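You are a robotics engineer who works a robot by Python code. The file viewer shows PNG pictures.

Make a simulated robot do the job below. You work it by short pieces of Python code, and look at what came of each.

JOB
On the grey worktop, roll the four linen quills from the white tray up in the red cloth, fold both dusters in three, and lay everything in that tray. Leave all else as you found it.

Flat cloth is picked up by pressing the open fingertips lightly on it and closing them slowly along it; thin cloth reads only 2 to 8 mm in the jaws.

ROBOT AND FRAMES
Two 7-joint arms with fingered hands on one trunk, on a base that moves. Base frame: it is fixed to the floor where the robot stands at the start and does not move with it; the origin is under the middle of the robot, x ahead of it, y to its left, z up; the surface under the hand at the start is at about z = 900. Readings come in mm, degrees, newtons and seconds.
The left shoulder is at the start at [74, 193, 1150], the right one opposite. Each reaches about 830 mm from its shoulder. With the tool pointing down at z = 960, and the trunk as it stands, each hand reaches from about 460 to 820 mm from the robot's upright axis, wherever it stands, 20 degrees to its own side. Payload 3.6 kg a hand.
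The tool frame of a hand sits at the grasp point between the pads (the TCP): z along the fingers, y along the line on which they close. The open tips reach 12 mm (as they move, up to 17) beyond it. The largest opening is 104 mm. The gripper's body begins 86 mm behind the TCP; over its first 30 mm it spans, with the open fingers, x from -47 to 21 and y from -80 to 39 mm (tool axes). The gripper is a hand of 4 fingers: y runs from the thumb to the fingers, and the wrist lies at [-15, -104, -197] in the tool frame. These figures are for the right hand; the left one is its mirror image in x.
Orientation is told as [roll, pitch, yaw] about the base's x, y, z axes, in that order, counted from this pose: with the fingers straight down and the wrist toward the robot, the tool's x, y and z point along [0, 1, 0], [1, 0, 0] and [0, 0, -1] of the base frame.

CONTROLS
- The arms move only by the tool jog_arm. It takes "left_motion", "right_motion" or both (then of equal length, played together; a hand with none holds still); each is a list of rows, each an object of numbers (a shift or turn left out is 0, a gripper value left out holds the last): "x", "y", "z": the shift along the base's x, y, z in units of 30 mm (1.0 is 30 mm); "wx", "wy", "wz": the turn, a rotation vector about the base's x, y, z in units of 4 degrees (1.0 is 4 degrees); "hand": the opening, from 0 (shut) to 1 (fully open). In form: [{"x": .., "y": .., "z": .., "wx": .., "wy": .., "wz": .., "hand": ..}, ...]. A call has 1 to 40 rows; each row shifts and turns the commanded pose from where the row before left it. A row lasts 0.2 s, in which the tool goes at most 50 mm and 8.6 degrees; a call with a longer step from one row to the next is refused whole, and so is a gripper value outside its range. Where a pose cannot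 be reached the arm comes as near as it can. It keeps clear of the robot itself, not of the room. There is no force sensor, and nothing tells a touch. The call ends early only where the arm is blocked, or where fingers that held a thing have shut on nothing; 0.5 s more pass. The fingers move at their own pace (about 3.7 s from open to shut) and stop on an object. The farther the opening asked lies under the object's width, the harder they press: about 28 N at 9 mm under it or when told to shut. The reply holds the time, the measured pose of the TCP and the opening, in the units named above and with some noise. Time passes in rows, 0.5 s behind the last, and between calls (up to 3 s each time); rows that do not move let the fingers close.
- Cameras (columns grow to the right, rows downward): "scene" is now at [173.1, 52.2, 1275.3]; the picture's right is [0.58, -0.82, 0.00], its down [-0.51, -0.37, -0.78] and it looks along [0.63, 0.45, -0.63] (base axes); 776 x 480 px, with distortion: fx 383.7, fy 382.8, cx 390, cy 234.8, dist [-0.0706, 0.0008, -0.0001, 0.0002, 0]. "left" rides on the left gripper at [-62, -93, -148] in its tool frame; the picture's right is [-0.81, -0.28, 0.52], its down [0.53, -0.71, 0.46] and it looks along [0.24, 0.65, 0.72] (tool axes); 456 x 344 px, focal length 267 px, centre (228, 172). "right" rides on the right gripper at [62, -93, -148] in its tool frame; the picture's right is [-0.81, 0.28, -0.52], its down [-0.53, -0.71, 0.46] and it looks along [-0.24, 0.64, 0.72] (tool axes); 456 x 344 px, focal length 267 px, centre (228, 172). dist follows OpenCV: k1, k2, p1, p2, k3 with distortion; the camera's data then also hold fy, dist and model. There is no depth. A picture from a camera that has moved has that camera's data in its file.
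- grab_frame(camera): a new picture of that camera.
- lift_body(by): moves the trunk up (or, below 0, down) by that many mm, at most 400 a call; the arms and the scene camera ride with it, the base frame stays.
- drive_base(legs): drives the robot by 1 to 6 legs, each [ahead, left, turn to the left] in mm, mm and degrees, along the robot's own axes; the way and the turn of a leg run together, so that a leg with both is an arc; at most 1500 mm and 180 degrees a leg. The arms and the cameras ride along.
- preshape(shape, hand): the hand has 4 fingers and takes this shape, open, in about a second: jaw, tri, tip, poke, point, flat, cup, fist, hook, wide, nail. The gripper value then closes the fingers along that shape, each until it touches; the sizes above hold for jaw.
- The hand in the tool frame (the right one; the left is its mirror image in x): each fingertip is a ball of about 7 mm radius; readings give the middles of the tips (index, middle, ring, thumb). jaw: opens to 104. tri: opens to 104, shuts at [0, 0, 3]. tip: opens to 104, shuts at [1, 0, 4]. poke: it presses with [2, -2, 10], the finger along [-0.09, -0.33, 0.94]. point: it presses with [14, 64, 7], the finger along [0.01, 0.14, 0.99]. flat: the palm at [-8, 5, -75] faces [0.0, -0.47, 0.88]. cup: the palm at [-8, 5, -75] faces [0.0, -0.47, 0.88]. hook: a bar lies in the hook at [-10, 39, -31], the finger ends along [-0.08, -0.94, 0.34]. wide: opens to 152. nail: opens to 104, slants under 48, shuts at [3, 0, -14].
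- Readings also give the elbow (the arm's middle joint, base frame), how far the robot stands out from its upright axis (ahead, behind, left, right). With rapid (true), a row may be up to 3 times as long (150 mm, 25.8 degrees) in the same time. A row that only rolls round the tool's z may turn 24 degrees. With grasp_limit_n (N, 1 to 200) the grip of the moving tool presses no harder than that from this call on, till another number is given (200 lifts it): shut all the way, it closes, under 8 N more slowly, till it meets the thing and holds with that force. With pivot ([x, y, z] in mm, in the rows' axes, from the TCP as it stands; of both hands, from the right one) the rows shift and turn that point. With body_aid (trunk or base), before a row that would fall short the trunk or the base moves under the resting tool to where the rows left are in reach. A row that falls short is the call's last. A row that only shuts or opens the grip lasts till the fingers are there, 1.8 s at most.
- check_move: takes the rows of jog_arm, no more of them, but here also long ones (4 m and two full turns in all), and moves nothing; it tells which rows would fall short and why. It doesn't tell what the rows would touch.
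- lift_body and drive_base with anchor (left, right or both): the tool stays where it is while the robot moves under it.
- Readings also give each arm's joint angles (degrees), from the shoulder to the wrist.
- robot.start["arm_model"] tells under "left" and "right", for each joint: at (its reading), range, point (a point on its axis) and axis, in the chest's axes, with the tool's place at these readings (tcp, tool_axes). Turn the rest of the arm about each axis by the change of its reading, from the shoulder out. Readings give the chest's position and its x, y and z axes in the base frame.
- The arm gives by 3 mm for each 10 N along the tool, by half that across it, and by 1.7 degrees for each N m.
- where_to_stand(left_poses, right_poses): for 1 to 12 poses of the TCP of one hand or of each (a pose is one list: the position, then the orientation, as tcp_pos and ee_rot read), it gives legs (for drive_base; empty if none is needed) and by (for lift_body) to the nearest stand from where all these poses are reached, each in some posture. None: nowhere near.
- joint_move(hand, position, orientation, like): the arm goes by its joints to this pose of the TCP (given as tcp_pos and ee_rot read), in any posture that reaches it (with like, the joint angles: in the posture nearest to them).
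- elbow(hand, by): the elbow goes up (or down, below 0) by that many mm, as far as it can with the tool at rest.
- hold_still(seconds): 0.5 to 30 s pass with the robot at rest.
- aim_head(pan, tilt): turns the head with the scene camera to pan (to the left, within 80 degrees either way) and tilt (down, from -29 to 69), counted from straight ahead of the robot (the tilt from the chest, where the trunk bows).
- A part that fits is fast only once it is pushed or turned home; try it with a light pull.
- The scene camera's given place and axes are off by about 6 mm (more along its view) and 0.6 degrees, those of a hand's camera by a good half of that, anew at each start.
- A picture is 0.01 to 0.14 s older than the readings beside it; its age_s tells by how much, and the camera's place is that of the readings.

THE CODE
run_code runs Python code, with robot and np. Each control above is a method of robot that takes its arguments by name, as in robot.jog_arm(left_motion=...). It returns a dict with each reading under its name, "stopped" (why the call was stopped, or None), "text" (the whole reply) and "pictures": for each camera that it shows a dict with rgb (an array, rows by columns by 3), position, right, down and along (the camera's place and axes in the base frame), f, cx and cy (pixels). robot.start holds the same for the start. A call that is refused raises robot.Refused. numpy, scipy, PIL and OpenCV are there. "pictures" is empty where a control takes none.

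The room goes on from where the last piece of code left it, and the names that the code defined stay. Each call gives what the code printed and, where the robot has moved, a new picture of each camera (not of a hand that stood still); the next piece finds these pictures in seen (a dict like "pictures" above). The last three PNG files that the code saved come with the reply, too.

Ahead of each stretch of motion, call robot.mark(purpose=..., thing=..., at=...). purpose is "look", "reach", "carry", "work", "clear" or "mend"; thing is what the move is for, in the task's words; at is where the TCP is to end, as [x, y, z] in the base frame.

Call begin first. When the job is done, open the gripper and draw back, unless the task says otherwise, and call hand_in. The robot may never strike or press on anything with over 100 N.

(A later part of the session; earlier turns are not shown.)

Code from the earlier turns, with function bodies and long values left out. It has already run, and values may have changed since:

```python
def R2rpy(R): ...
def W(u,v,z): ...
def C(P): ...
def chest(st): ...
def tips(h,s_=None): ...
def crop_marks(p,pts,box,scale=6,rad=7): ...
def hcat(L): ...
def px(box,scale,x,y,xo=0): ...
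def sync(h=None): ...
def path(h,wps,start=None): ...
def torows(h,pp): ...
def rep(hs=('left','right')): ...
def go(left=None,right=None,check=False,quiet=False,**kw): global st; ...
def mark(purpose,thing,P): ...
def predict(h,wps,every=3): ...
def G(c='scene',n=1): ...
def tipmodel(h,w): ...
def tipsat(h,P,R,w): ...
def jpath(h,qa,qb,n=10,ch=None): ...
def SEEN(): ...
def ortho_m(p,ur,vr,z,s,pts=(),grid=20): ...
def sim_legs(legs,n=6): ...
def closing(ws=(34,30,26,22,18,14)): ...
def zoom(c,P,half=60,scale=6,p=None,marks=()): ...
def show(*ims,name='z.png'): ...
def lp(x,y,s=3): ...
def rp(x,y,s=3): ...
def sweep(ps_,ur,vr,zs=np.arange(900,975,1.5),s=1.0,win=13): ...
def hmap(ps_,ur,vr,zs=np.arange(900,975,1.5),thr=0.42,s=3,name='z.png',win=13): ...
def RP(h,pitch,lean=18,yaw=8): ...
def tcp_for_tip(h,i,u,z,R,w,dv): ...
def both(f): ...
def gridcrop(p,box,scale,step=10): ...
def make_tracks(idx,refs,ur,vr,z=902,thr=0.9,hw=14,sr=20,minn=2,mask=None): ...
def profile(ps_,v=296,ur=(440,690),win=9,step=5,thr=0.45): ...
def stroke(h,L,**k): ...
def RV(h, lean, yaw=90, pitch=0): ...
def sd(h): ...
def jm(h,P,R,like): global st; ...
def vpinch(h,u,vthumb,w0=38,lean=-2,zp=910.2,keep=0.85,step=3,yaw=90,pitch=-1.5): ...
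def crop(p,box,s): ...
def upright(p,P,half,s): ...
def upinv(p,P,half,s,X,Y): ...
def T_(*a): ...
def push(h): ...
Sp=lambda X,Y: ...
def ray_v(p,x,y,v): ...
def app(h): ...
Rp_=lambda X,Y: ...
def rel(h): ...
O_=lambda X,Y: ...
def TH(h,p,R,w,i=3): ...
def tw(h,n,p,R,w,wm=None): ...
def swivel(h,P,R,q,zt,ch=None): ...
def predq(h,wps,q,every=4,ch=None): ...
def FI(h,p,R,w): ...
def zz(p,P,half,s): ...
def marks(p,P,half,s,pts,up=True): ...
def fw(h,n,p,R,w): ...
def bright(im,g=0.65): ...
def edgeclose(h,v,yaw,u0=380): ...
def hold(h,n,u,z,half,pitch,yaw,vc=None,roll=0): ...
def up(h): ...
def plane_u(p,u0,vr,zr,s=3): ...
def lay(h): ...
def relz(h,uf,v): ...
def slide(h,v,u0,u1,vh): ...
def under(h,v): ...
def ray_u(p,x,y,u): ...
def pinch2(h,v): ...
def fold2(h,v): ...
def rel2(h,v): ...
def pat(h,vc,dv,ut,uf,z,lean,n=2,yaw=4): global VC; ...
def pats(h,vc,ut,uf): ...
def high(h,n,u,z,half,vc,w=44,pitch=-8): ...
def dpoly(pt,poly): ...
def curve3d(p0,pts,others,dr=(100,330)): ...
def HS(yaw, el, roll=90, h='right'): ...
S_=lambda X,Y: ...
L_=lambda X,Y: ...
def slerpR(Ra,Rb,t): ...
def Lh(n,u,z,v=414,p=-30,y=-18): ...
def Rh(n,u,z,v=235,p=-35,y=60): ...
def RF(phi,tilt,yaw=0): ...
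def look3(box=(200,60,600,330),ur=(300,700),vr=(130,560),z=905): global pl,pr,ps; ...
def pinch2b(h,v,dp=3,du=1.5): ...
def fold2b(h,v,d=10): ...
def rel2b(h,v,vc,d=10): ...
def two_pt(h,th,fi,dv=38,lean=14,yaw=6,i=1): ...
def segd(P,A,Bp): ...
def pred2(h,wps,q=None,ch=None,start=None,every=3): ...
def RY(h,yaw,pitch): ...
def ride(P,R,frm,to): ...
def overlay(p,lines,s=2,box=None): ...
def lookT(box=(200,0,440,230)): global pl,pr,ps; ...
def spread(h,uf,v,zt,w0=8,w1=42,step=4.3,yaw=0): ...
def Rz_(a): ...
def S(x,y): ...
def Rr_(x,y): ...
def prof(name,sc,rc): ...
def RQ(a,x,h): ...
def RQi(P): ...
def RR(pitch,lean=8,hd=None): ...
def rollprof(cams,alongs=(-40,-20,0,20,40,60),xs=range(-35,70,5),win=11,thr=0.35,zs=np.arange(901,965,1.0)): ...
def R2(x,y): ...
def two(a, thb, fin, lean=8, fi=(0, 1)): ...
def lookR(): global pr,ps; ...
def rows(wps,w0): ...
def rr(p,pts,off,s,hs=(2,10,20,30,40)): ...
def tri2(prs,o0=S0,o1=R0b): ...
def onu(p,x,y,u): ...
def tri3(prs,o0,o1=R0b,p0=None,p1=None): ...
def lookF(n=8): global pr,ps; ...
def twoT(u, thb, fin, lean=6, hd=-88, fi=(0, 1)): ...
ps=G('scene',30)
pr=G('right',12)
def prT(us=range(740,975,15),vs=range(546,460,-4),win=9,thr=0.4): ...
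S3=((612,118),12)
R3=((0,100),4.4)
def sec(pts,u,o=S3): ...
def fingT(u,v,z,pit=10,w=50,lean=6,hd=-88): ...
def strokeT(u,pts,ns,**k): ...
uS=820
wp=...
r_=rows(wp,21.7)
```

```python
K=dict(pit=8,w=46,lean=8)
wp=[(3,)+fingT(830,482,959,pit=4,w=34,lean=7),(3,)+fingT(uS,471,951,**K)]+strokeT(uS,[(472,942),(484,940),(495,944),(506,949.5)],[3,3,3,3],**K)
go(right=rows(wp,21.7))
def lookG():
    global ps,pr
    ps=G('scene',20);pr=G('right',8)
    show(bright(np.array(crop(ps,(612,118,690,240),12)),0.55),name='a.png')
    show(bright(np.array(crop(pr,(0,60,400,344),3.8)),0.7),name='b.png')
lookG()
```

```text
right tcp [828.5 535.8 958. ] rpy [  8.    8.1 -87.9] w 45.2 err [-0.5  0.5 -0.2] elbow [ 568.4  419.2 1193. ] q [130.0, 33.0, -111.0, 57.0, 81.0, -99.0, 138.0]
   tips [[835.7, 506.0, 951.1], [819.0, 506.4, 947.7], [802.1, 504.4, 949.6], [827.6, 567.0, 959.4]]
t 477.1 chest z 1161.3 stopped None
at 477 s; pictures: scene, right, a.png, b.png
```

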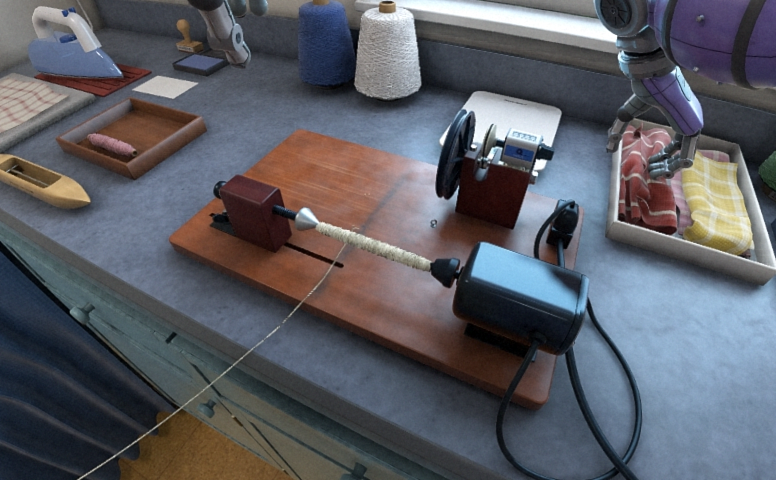

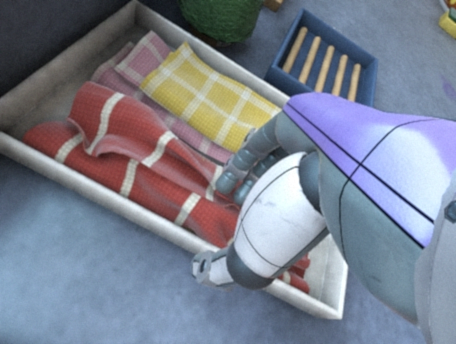

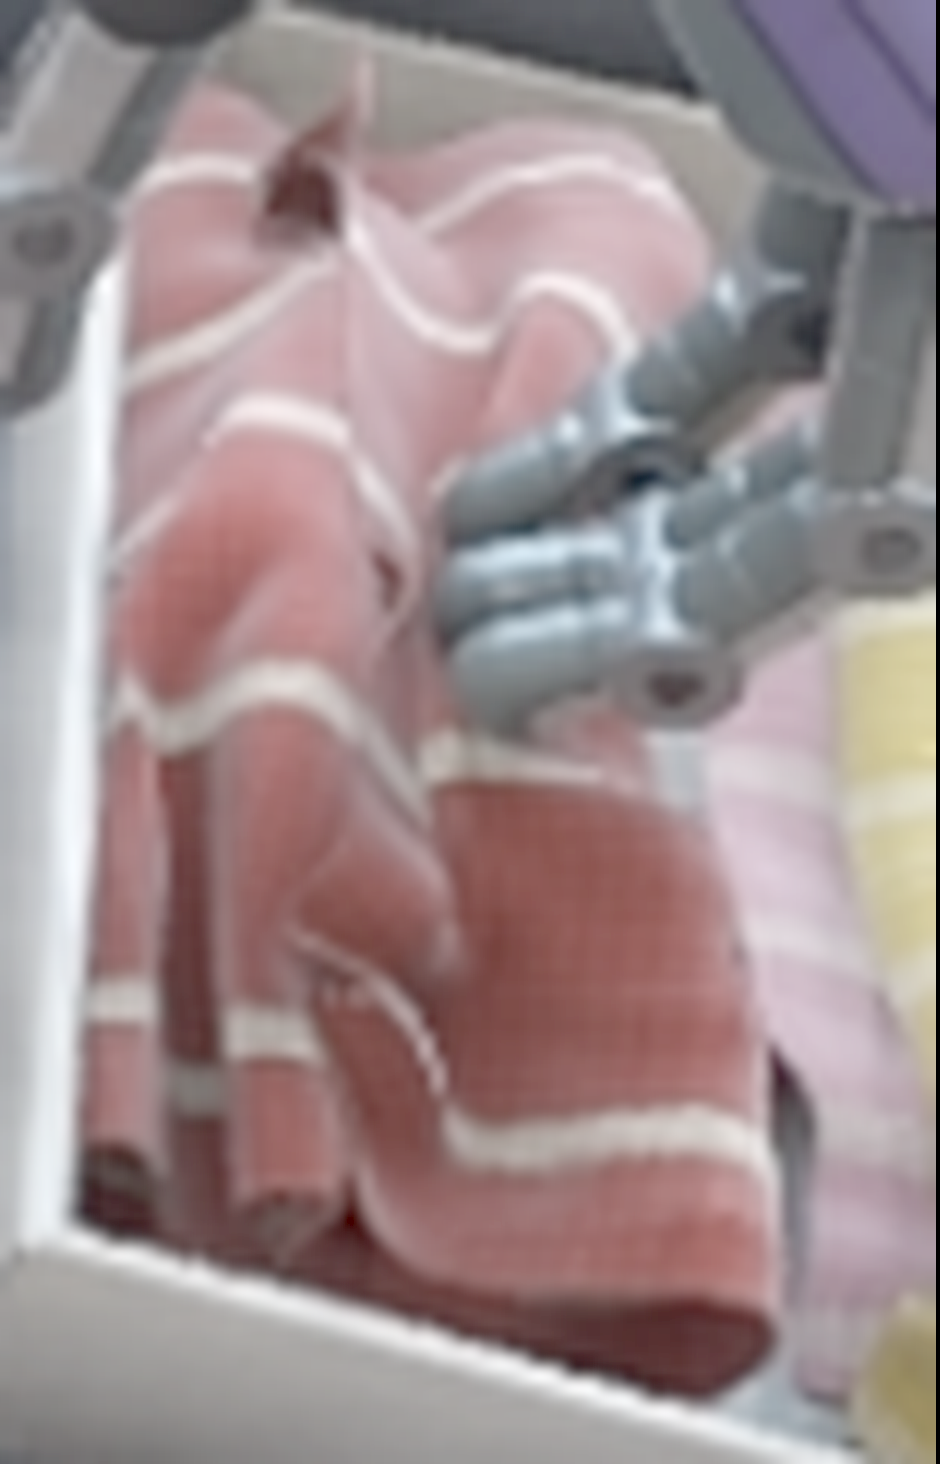

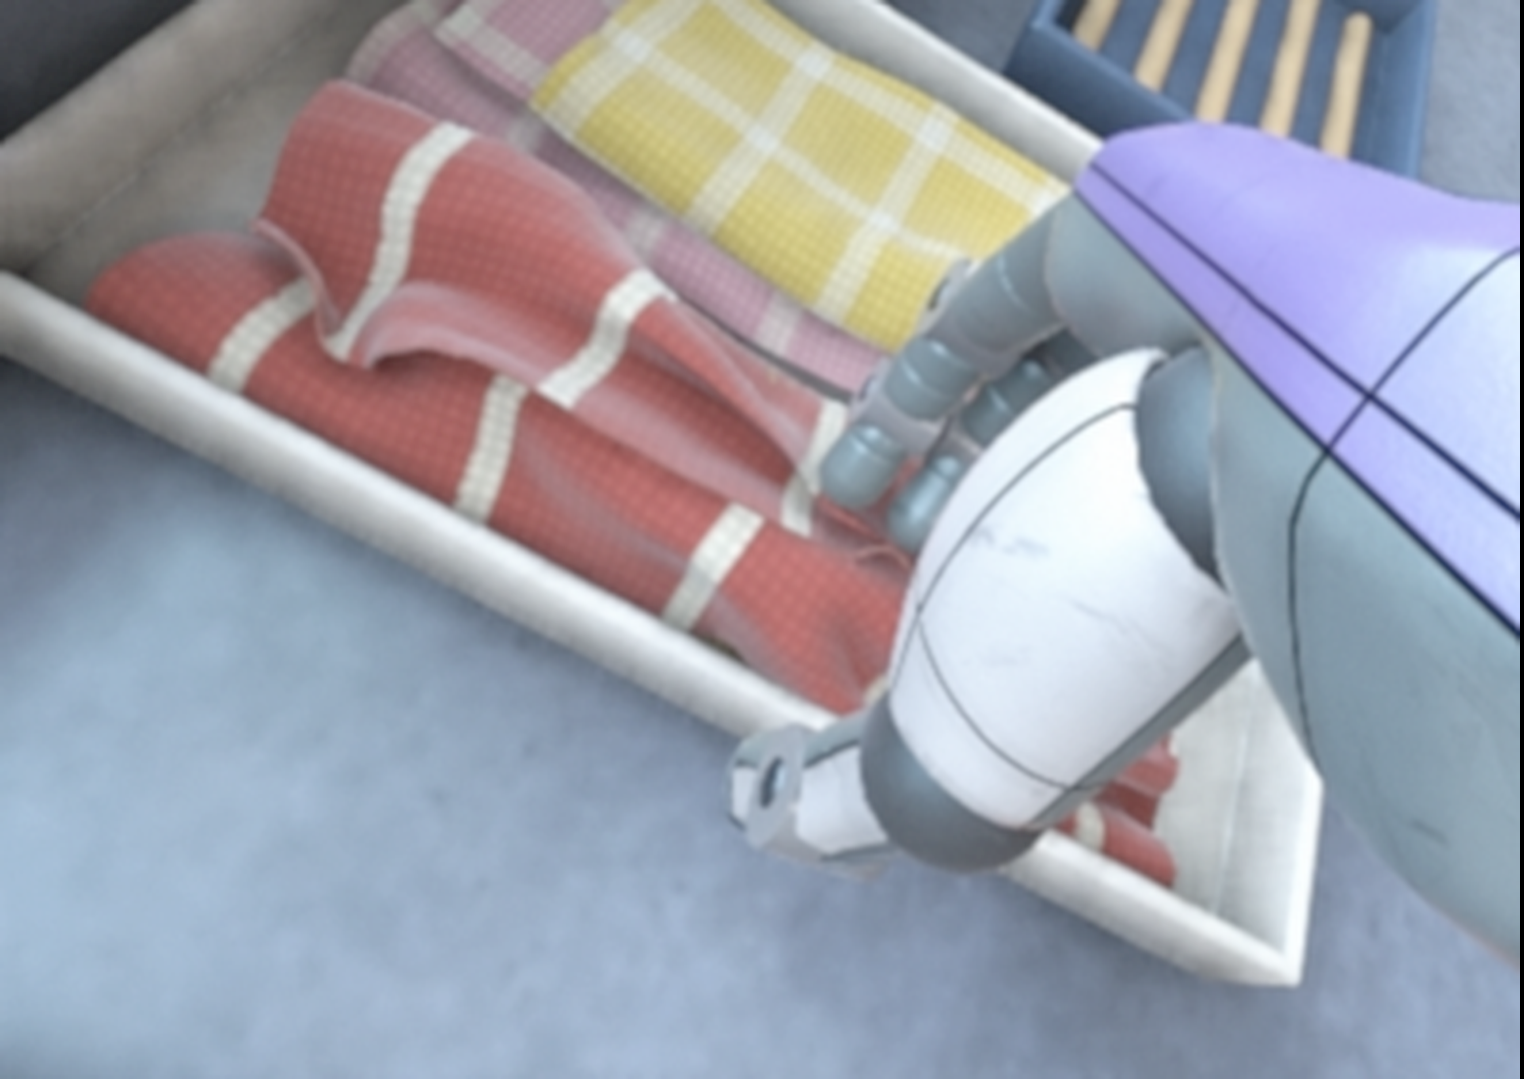

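```python
R4=((0,60),3.8)
tri3([((350,238),(557,400)),((358,462),(795,530)),((315,160),(440,350)),((258,235),(360,365)),((365,55),(258,222)),((265,412),(722,545)),((545,283),(640,290)),((470,340),(600,345)),((335,265),(510,385)),((210,165),(260,320)),((570,165),(440,140))],S3,R4)
def edge3(scene_pts,right_poly,o0=S3,o1=R4):
    poly=np.array([(x/o1[1]+o1[0][0]-.5,y/o1[1]+o1[0][1]-.5) for x,y in right_poly])
    sp=np.array([(x/o0[1]+o0[0][0]-.5,y/o0[1]+o0[0][1]-.5) for x,y in scene_pts])
    return curve3d(pr,poly,[(ps,sp)],dr=(150,290))
print(edge3([(365,55),(350,100),(275,170),(255,235),(275,190),(310,158),(345,180),(350,238),(345,380),(356,460),(385,560),(405,590),(390,630)],[(325,345),(365,365),(400,350),(440,350),(490,365),(557,400),(630,445),(700,485),(795,530),(860,555),(890,548)]))
```

```text
(350, 238) [892.3 525.5 953.1] 0.5
(358, 462) [843.2 523.2 949.8] 0.5
(315, 160) [913.7 528.6 952.3] 1.2
(258, 235) [929.3 528.8 931.9] 0.8
(365, 55) [952.6 522.  949.5] 0.6
(265, 412) [853.9 532.7 947.7] 0.6
(545, 283) [890.9 500.5 955.6] 3.8
(470, 340) [893.3 506.1 943.3] 0.2
(335, 265) [902.3 523.4 944.1] 0.1
(210, 165) [948.  533.  931.8] 3.8
(570, 165) [938.7 491.9 950.1] 6.8
[[938.3 527.2 927.2   0.2]
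 [928.5 529.  932.5   0. ]
 [919.6 530.7 950.3   0.1]
 [914.2 527.4 951.    0.1]
 [908.5 519.7 939.6   0. ]
 [893.2 523.6 948.8   0. ]
 [878.1 520.9 941.3   0. ]
 [863.  537.4 975.6   0.1]
 [844.7 529.2 961.3   0. ]
 [837.3 539.8 986.5   0. ]
 [824.3 515.  946.    0.7]]
at 477 s; pictures: none, as the robot has not moved
```

```python
KK=dict(lean=8,hd=-79)
uP=895
wp=[(3,)+fingT(824,500,962,pit=7,w=42,lean=8,hd=-86),(5,)+twoT(884,(547,965),(503,966),**KK),(4,)+twoT(uP,(546,953),(504,954),**KK),(3,)+twoT(uP,(543,947.5),(502.5,947),**KK)]
for n,P,R,w in wp: print(C(P),(R2rpy(R)-np.array([0,0,11])).round(1),round(w,1),C(P+tipmodel('right',w)@R.T).tolist())
r_=rows(wp,46)
go(right=r_,check=True)
wp2=[(3,)+twoT(uP,(535,951),(502.5,947),**KK),(3,)+twoT(uP,(527,953),(502.5,947.5),**KK),(3,)+twoT(uP,(517.5,952),(503,948.5),**KK)]
for n,P,R,w in wp2: print(C(P),(R2rpy(R)-np.array([0,0,11])).round(1),round(w,1),C(P+tipmodel('right',w)@R.T).tolist())
pred2('right',wp+wp2,every=3);
```

```text
[832.1 527.7 970. ] [  8.   7. -86.] 42.0 [[840.3, 501.8, 962.8], [823.8, 500.6, 960.2], [807.8, 497.6, 963.0], [830.8, 555.9, 970.9]]
[884.  525.  969.3] [  8.   -4.2 -79. ] 30.4 [[894.5, 504.8, 967.2], [878.3, 501.2, 964.8], [862.5, 497.0, 967.5], [880.3, 547.0, 965.0]]
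[895.  525.  957.3] [  8.   -4.4 -79. ] 28.3 [[905.3, 505.8, 955.2], [889.1, 502.2, 952.8], [873.3, 498.0, 955.4], [891.5, 546.0, 953.0]]
[895.  522.6 951. ] [  8.   -2.3 -79. ] 26.7 [[905.1, 504.3, 948.2], [888.9, 500.7, 945.8], [873.1, 496.5, 948.3], [891.6, 543.0, 947.5]]
CHECK: right hand would fall short: row 11 (row 11: the arm is stretched; short by 6.0 mm and 0.0 degrees; the last pose is in reach with the trunk moved by -50.0 mm; with body_aid the robot looks for a place from which the rows are in reach)
right fingertips at the last pose, as now bent (base frame): [[796.0, 659.0, 949.0], [780.0, 653.0, 947.0], [765.0, 645.0, 949.0], [767.0, 713.0, 947.0]]
[895.  518.2 952.7] [  8.    3.7 -79. ] 18.5 [[904.3, 504.1, 948.2], [887.9, 500.9, 945.8], [872.2, 496.5, 948.0], [892.3, 535.0, 951.0]]
[895.  513.9 953.8] [  8.    8.9 -79. ] 10.4 [[903.5, 504.0, 948.7], [887.0, 501.0, 946.3], [871.2, 496.5, 948.1], [892.9, 527.0, 953.0]]
[895.  509.4 953.8] [  8.    8.6 -79. ] 0.0 [[902.6, 504.3, 949.6], [886.0, 501.4, 947.3], [870.2, 497.1, 948.9], [893.8, 517.7, 952.0]]
0 [829.0, 532.0, 964.0] [135.0, 32.0, -121.0, 57.0, 88.0, -95.0, 138.0] e 0.0 elb [565.0, 423.0, 1212.0] wr [783.0, 608.0, 1169.0] cam-arm 92
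3 [838.0, 527.0, 970.0] [135.0, 30.0, -121.0, 55.0, 86.0, -95.0, 134.0] e 0.0 elb [565.0, 429.0, 1212.0] wr [787.0, 610.0, 1171.0] cam-arm 92
6 [876.0, 525.0, 970.0] [128.0, 21.0, -119.0, 33.0, 78.0, -94.0, 119.0] e 0.0 elb [565.0, 485.0, 1182.0] wr [815.0, 628.0, 1159.0] cam-arm 92
9 [892.0, 525.0, 964.0] [122.0, 11.0, -118.0, 12.0, 75.0, -90.0, 107.0] e 1.3 elb [553.0, 534.0, 1151.0] wr [826.0, 633.0, 1149.0] cam-arm 94
10 [894.0, 525.0, 960.0] [121.0, 11.0, -118.0, 11.0, 75.0, -90.0, 107.0] e 2.9 elb [553.0, 535.0, 1148.0] wr [826.0, 632.0, 1145.0] cam-arm 96
11 [895.0, 525.0, 957.0] [121.0, 11.0, -118.0, 11.0, 75.0, -89.0, 108.0] e 3.5 elb [553.0, 535.0, 1147.0] wr [826.0, 632.0, 1142.0] cam-arm 97
12 [895.0, 525.0, 955.0] [121.0, 12.0, -118.0, 11.0, 76.0, -89.0, 108.0] e 3.2 elb [554.0, 533.0, 1146.0] wr [827.0, 629.0, 1140.0] cam-arm 96
13 [895.0, 524.0, 952.0] [121.0, 12.0, -117.0, 11.0, 76.0, -89.0, 107.0] e 2.8 elb [554.0, 532.0, 1145.0] wr [828.0, 626.0, 1139.0] cam-arm 96
14 [895.0, 523.0, 951.0] [121.0, 12.0, -117.0, 11.0, 77.0, -89.0, 107.0] e 2.4 elb [555.0, 530.0, 1146.0] wr [829.0, 624.0, 1140.0] cam-arm 95
15 [895.0, 521.0, 951.0] [121.0, 13.0, -117.0, 12.0, 79.0, -88.0, 107.0] e 1.5 elb [556.0, 526.0, 1148.0] wr [831.0, 616.0, 1144.0] cam-arm 94
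18 [895.0, 517.0, 953.0] [124.0, 18.0, -117.0, 18.0, 84.0, -87.0, 108.0] e 0.1 elb [563.0, 498.0, 1162.0] wr [837.0, 593.0, 1155.0] cam-arm 92
21 [895.0, 512.0, 954.0] [125.0, 22.0, -117.0, 23.0, 86.0, -87.0, 109.0] e 0.0 elb [566.0, 480.0, 1169.0] wr [839.0, 577.0, 1161.0] cam-arm 92
23 [895.0, 509.0, 954.0] [126.0, 23.0, -117.0, 24.0, 86.0, -87.0, 109.0] e 0.0 elb [567.0, 476.0, 1171.0] wr [839.0, 574.0, 1160.0] cam-arm 92
at 477 s; pictures: scene
```

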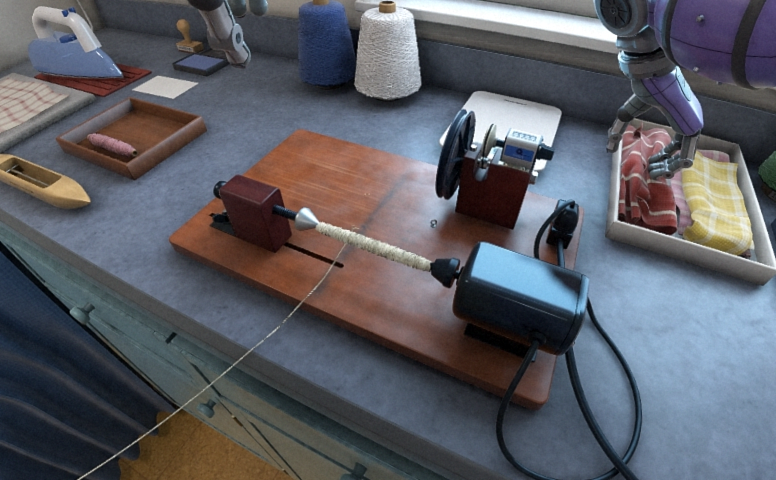

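```python
KK=dict(lean=12,hd=-76)
wp=[(3,)+fingT(824,499,963,pit=7,w=42,lean=9,hd=-85),(6,)+twoT(890,(545,969),(501,965),**KK)]
for n,P,R,w in wp: print(C(P),(R2rpy(R)-np.array([0,0,11])).round(1),round(w,1),C(P+tipmodel('right',w)@R.T).tolist())
pred2('right',wp+[(4,)+twoT(897,(543,949),(502.5,947),**KK)],every=4)
mark('reach','red cloth roll',wp[-1][1])
go(right=rows(wp,46))
lookG()
```

```text
[831.5 526.8 971.2] [  9.   7. -85.] 42.0 [[840.3, 501.1, 964.1], [823.9, 499.6, 961.2], [807.9, 496.4, 963.7], [829.7, 555.0, 972.1]]
[890.  522.5 970.8] [ 12.   2. -76.] 31.0 [[901.7, 503.1, 966.8], [885.9, 498.9, 963.2], [870.3, 493.6, 964.6], [885.2, 545.0, 969.0]]
0 [829.0, 532.0, 964.0] [135.0, 32.0, -121.0, 58.0, 88.0, -95.0, 138.0] e 0.0 elb [565.0, 421.0, 1213.0] wr [782.0, 607.0, 1169.0] cam-arm 92
4 [847.0, 525.0, 971.0] [135.0, 32.0, -120.0, 57.0, 83.0, -93.0, 133.0] e 0.0 elb [565.0, 420.0, 1212.0] wr [786.0, 603.0, 1172.0] cam-arm 92
8 [890.0, 522.0, 971.0] [130.0, 27.0, -118.0, 42.0, 77.0, -88.0, 121.0] e 0.0 elb [568.0, 452.0, 1192.0] wr [812.0, 604.0, 1164.0] cam-arm 92
12 [897.0, 522.0, 952.0] [126.0, 24.0, -118.0, 36.0, 75.0, -87.0, 119.0] e 0.0 elb [568.0, 469.0, 1174.0] wr [817.0, 612.0, 1141.0] cam-arm 92
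right tcp [890.1 522.8 971.2] rpy [ 12.    2.3 -75.8] w 28.7 err [0.1 0.2 0.4] elbow [ 568.1  448.9 1188. ] q [129.0, 27.0, -114.0, 42.0, 74.0, -89.0, 120.0]
   tips [[901.5, 502.9, 967.5], [886.3, 498.7, 963.9], [870.2, 494.4, 964.7], [884.9, 545.4, 969.0]]
t 479.6 chest z 1161.8 stopped None
at 480 s; pictures: scene, right, a.png, b.png
```

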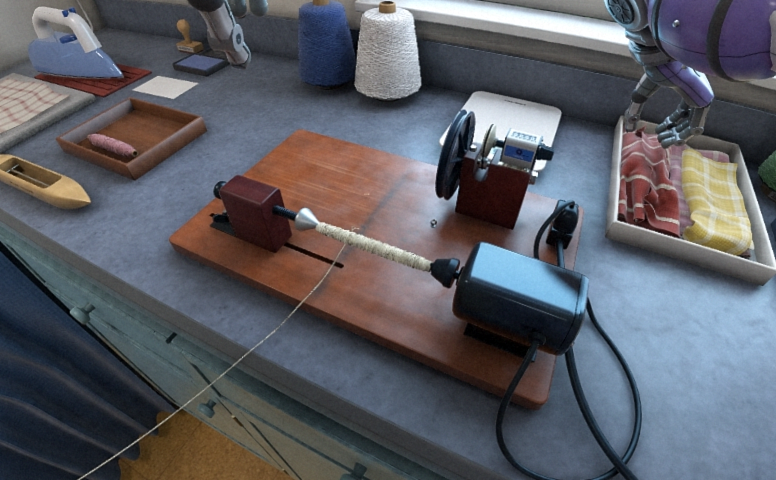

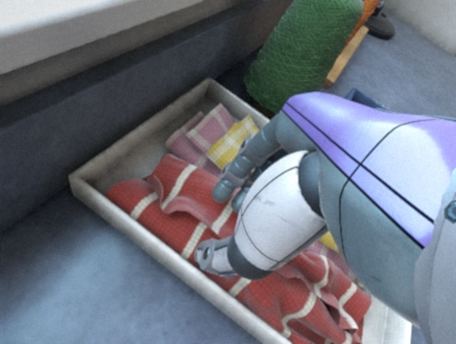

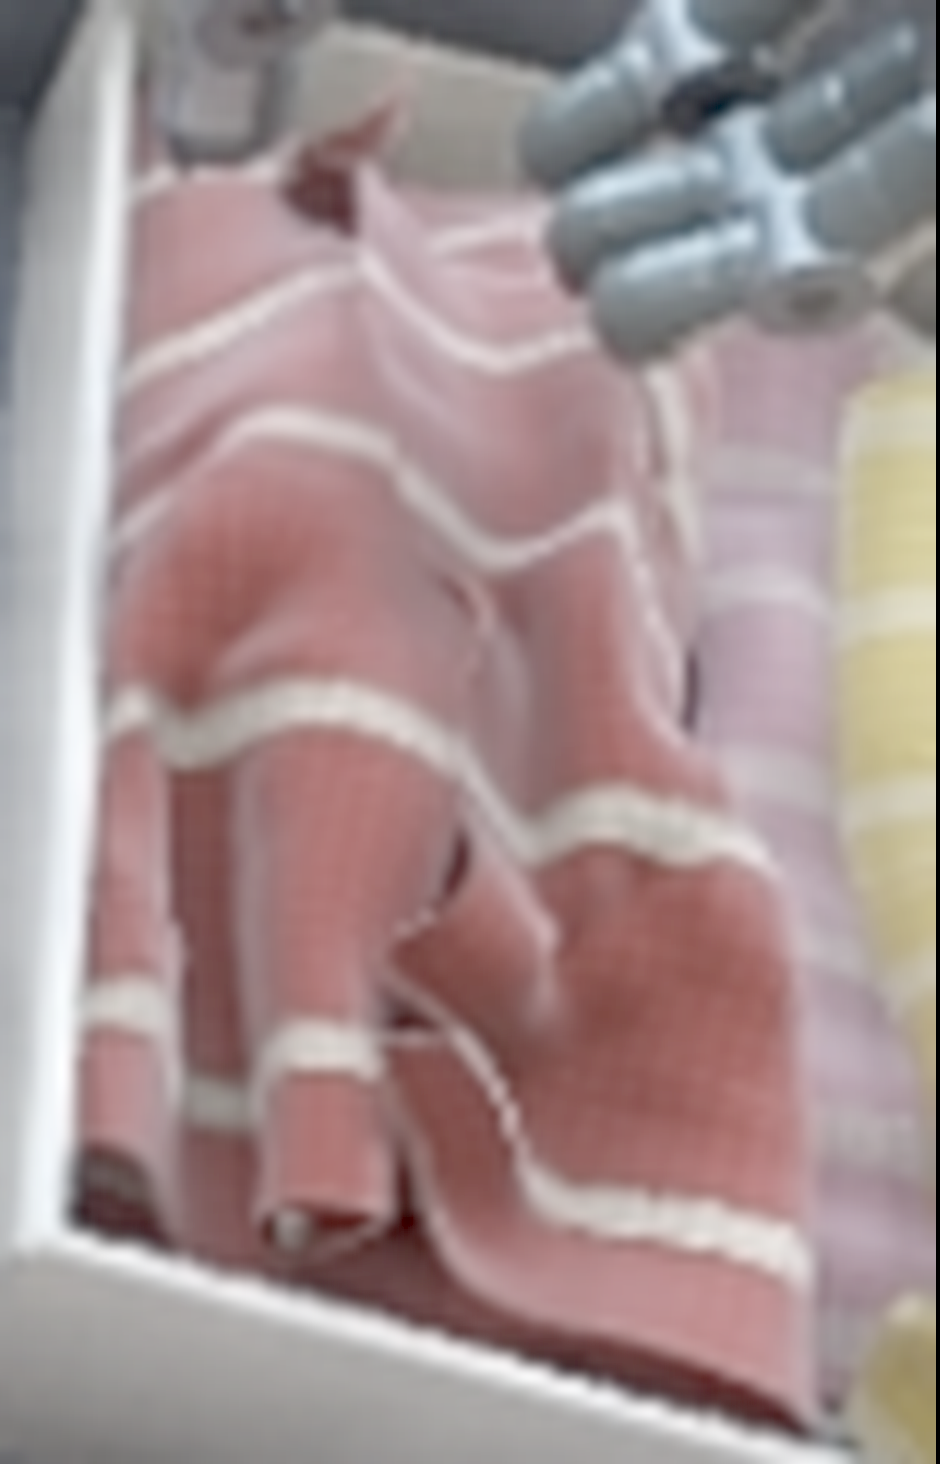

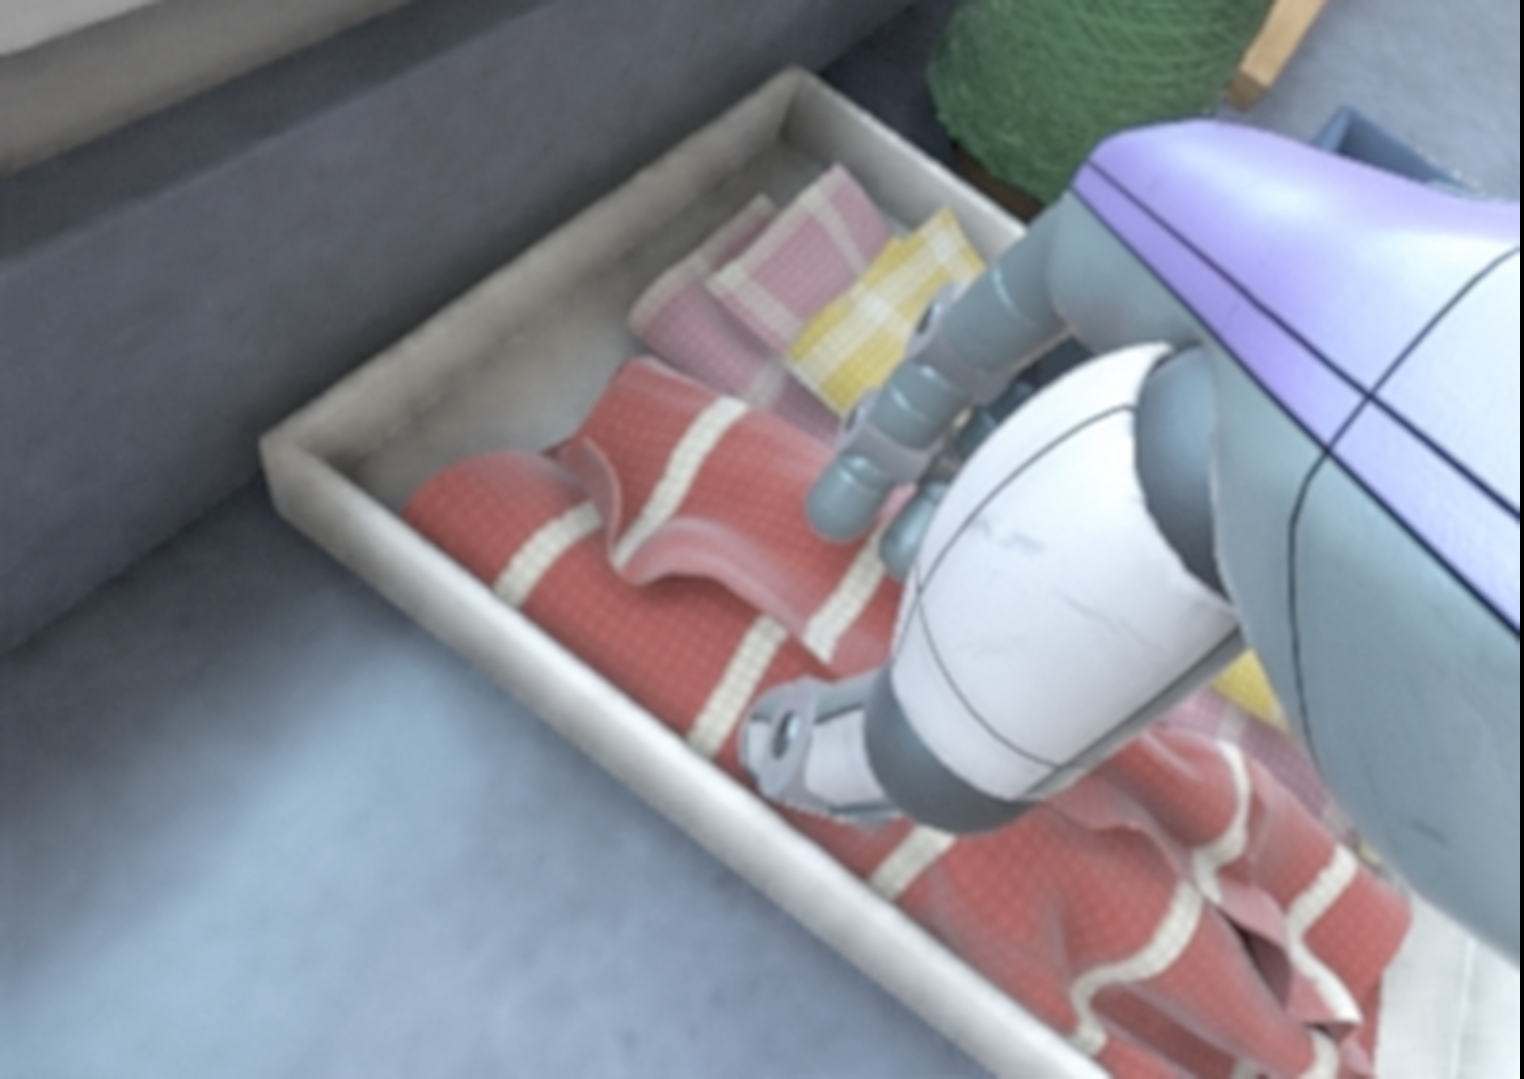

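```python
tri3([((362,262),(820,652)),((330,160),(700,575)),((285,205),(635,583)),((400,100),(585,437)),((345,272),(775,625)),((500,358),(860,580)),((320,700),(1160,955)),((455,765),(1200,895)),((530,850),(1210,860)),((620,805),(1240,775)),((175,748),(1085,1000)),((250,425),(925,850))],S3,R4)
print('803 in',sec([(110,720),(135,705),(175,748),(320,700),(455,765)],803))
print('803 tail',sec([(455,765),(530,850),(620,805),(770,870)],803))
print('851 in',sec([(115,540),(200,465),(250,425),(390,450)],852))
print('851 tail',sec([(395,470),(500,560),(615,510),(650,620),(690,700)],846))
print('895 in',sec([(130,380),(250,310),(345,272)],899))
print('893 tail',sec([(362,262),(430,330),(500,358),(585,335),(660,385),(690,550)],893))
```

```text
(362, 262) [890.2 522.9 952. ] 0.1
(330, 160) [917.3 525.9 951.5] 1.4
(285, 205) [927.9 527.7 938.1] 1.4
(400, 100) [955.1 513.6 944.3] 1.5
(345, 272) [900.3 521.5 945.3] 1.4
(500, 358) [891.9 501.  943.7] 2.5
(320, 700) [802.9 523.9 941.7] 1.0
(455, 765) [798.7 508.  940.8] 0.4
(530, 850) [795.8 496.6 934.5] 0.2
(620, 805) [800.8 485.5 943. ] 9.2
(175, 748) [807.2 534.6 927.7] 0.9
(250, 425) [853.  535.9 945.5] 4.4
803 in [[543, 932], [541, 935], [535, 930], [523, 942], [507, 938]]
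803 tail [[507, 938], [494, 930], [489, 939], [470, 936]]
851 in [[542, 927], [537, 940], [534, 947], [518, 948]]
851 tail [[518, 949], [502, 941], [493, 951], [483, 938], [474, 929]]
895 in [[541, 923], [531, 937], [522, 946]]
893 tail [[522, 951], [511, 944], [502, 942], [494, 948], [483, 944], [470, 923]]
at 480 s; pictures: none, as the robot has not moved
```

```python
uP=905
wp=[(4,)+twoT(uP,(545,953),(502,952),**KK),(3,)+twoT(uP,(541,947),(502.5,946),**KK),(3,)+twoT(uP,(534,949),(503,945.5),**KK),(3,)+twoT(uP,(527.5,953.5),(503,946),**KK)]
for n,P,R,w in wp: print(C(P),(R2rpy(R)-np.array([0,0,11])).round(1),round(w,1),C(P+tipmodel('right',w)@R.T).tolist())
go(right=rows(wp,31))
def lookH():
    global ps,pr
    ps=G('scene',20);pr=G('right',8)
    show(bright(np.array(crop(ps,(612,108,700,240),11)),0.55),name='a.png')
    show(bright(np.array(crop(pr,(60,100,400,344),4.4)),0.7),name='b.png')
S4=((612,108),11);R5=((60,100),4.4)
lookH()
```

```text
[905.  523.3 956.3] [ 12.   -1.9 -76. ] 29.8 [[916.7, 504.2, 953.8], [900.8, 499.8, 950.2], [885.3, 494.6, 951.7], [900.4, 545.0, 953.0]]
[905.  521.5 950.3] [ 12.   -1.9 -76. ] 25.0 [[916.1, 504.7, 947.8], [900.2, 500.3, 944.2], [884.6, 495.2, 945.6], [900.9, 541.0, 947.0]]
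[905. 518. 951.] [ 12.    2.7 -76. ] 17.2 [[915.1, 505.0, 947.3], [899.1, 501.0, 943.7], [883.5, 495.8, 944.7], [901.7, 534.0, 949.0]]
[905.  514.1 953.3] [ 12.   12.8 -76. ] 11.2 [[914.3, 504.7, 947.8], [898.0, 501.3, 944.2], [882.4, 496.1, 944.9], [902.4, 527.5, 953.5]]
right tcp [905.1 514.3 953.9] rpy [ 12.1  12.8 -75.8] w 11.9 err [0.1 0.1 0.6] elbow [ 569.5  445.5 1172. ] q [125.0, 28.0, -107.0, 32.0, 78.0, -84.0, 112.0]
   tips [[913.3, 507.3, 951.0], [897.9, 500.9, 946.1], [881.8, 499.8, 946.4], [904.7, 521.0, 954.2]]
t 482.7 chest z 1161.7 stopped None
at 483 s; pictures: scene, right, a.png, b.png
```

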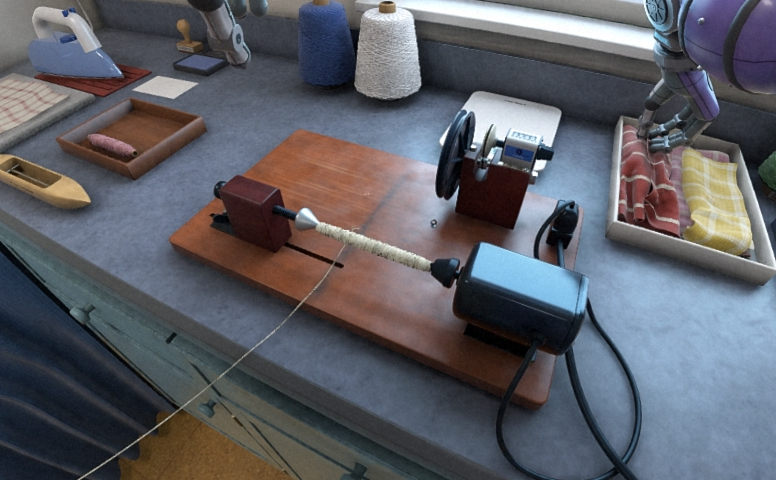

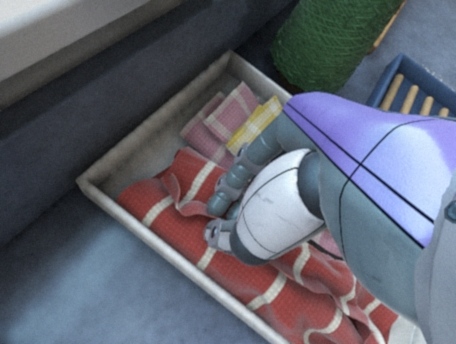

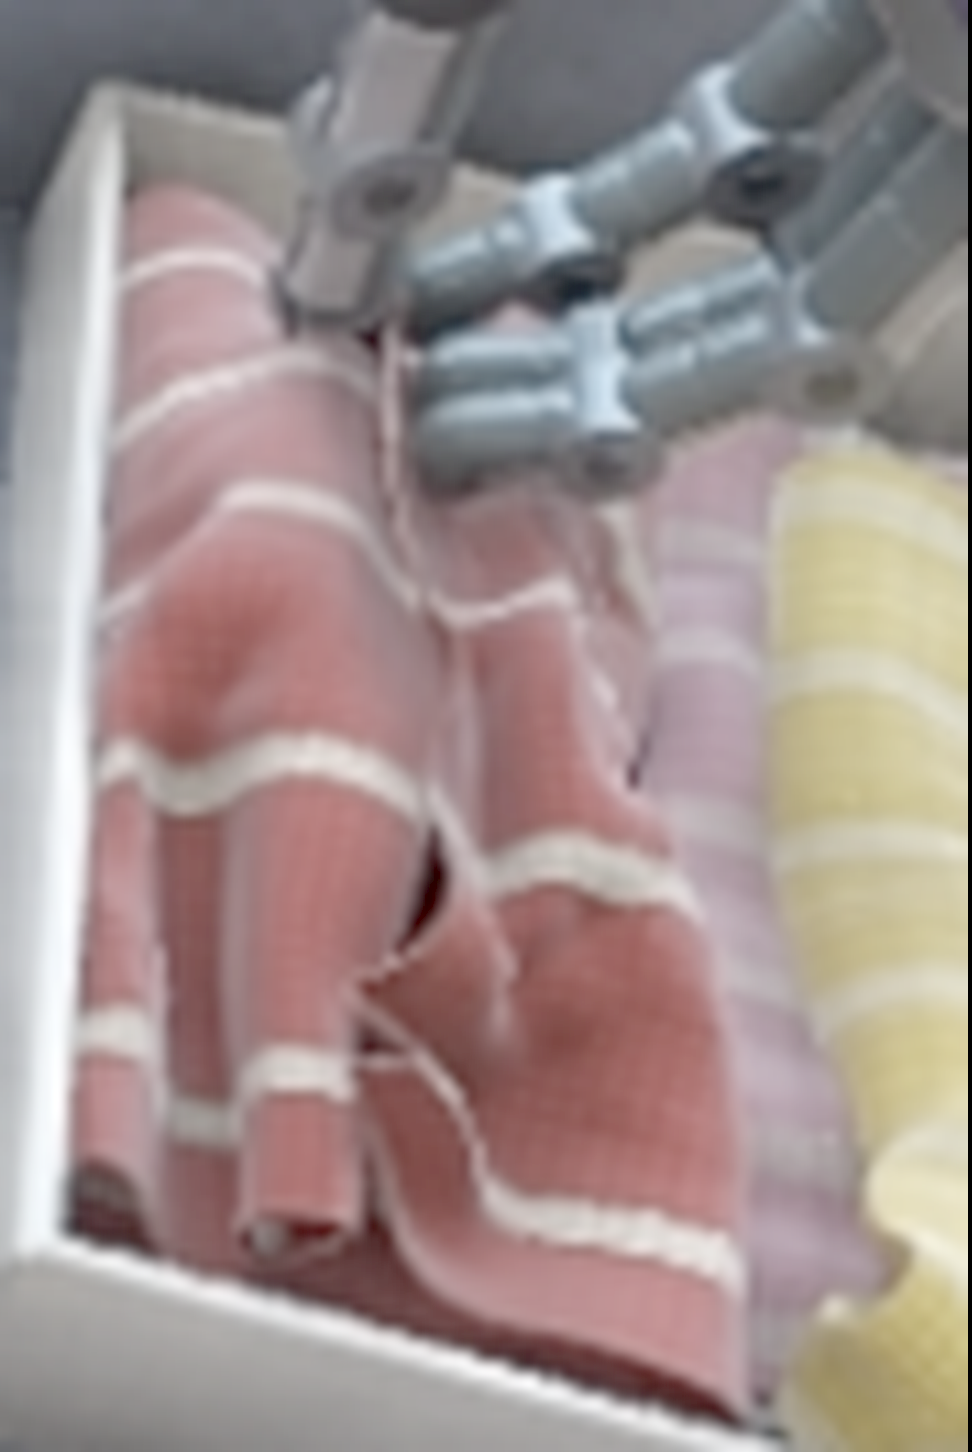

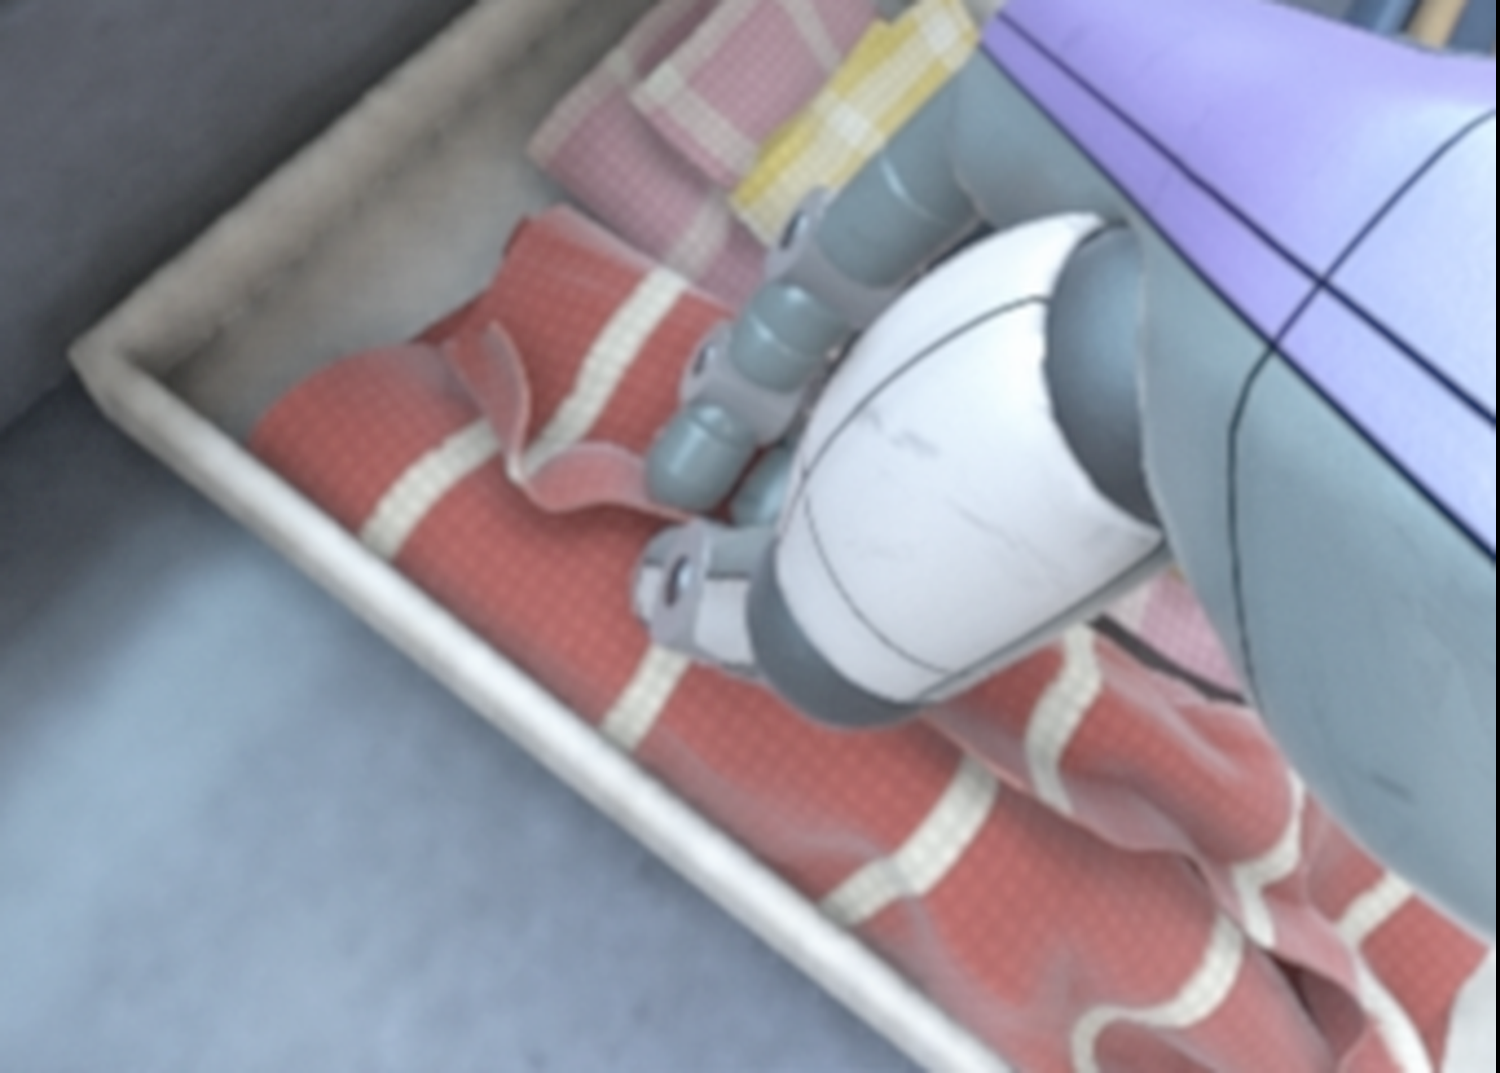

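```python
P1,R1,_=twoT(uP,(514,950.5),(499.6,947.2),**KK)
print(C(P1),(R2rpy(R1)-np.array([0,0,11])).round(1))
mark('work','red cloth roll',P1)
go(right=[(3,P1,R1,9),(1,P1,R1,0),(3,P1,R1,0)],grasp_limit_n=14)
P2=W(900,494,968)
go(right=[(3,W(904,503,959),R1,0),(4,P2,RR(5,12,-76),0)])
lookH()
```

```text
[905.  506.  952.4] [ 12.    7.3 -76. ]
right tcp [905.1 506.5 952.8] rpy [ 12.    7.6 -75.7] w 0.0 err [0.1 0.5 0.4] elbow [ 569.7  446.5 1171. ] q [125.0, 28.0, -109.0, 34.0, 75.0, -85.0, 114.0]
   tips [[911.5, 505.2, 949.5], [895.8, 501.9, 945.3], [878.1, 502.2, 946.1], [904.0, 510.9, 949.9]]
t 486.6 chest z 1161.7 stopped None
right tcp [900.  494.9 968.3] rpy [ 12.1   5.2 -75.7] w 0.0 err [-0.   0.9  0.3] elbow [ 568.6  430.4 1187. ] q [129.0, 31.0, -114.0, 41.0, 76.0, -86.0, 116.0]
   tips [[910.3, 497.2, 966.3], [891.3, 488.9, 961.0], [873.0, 490.3, 961.4], [899.4, 497.5, 966.2]]
t 488.5 chest z 1161.1 stopped None
at 488 s; pictures: scene, right, a.png, b.png
```

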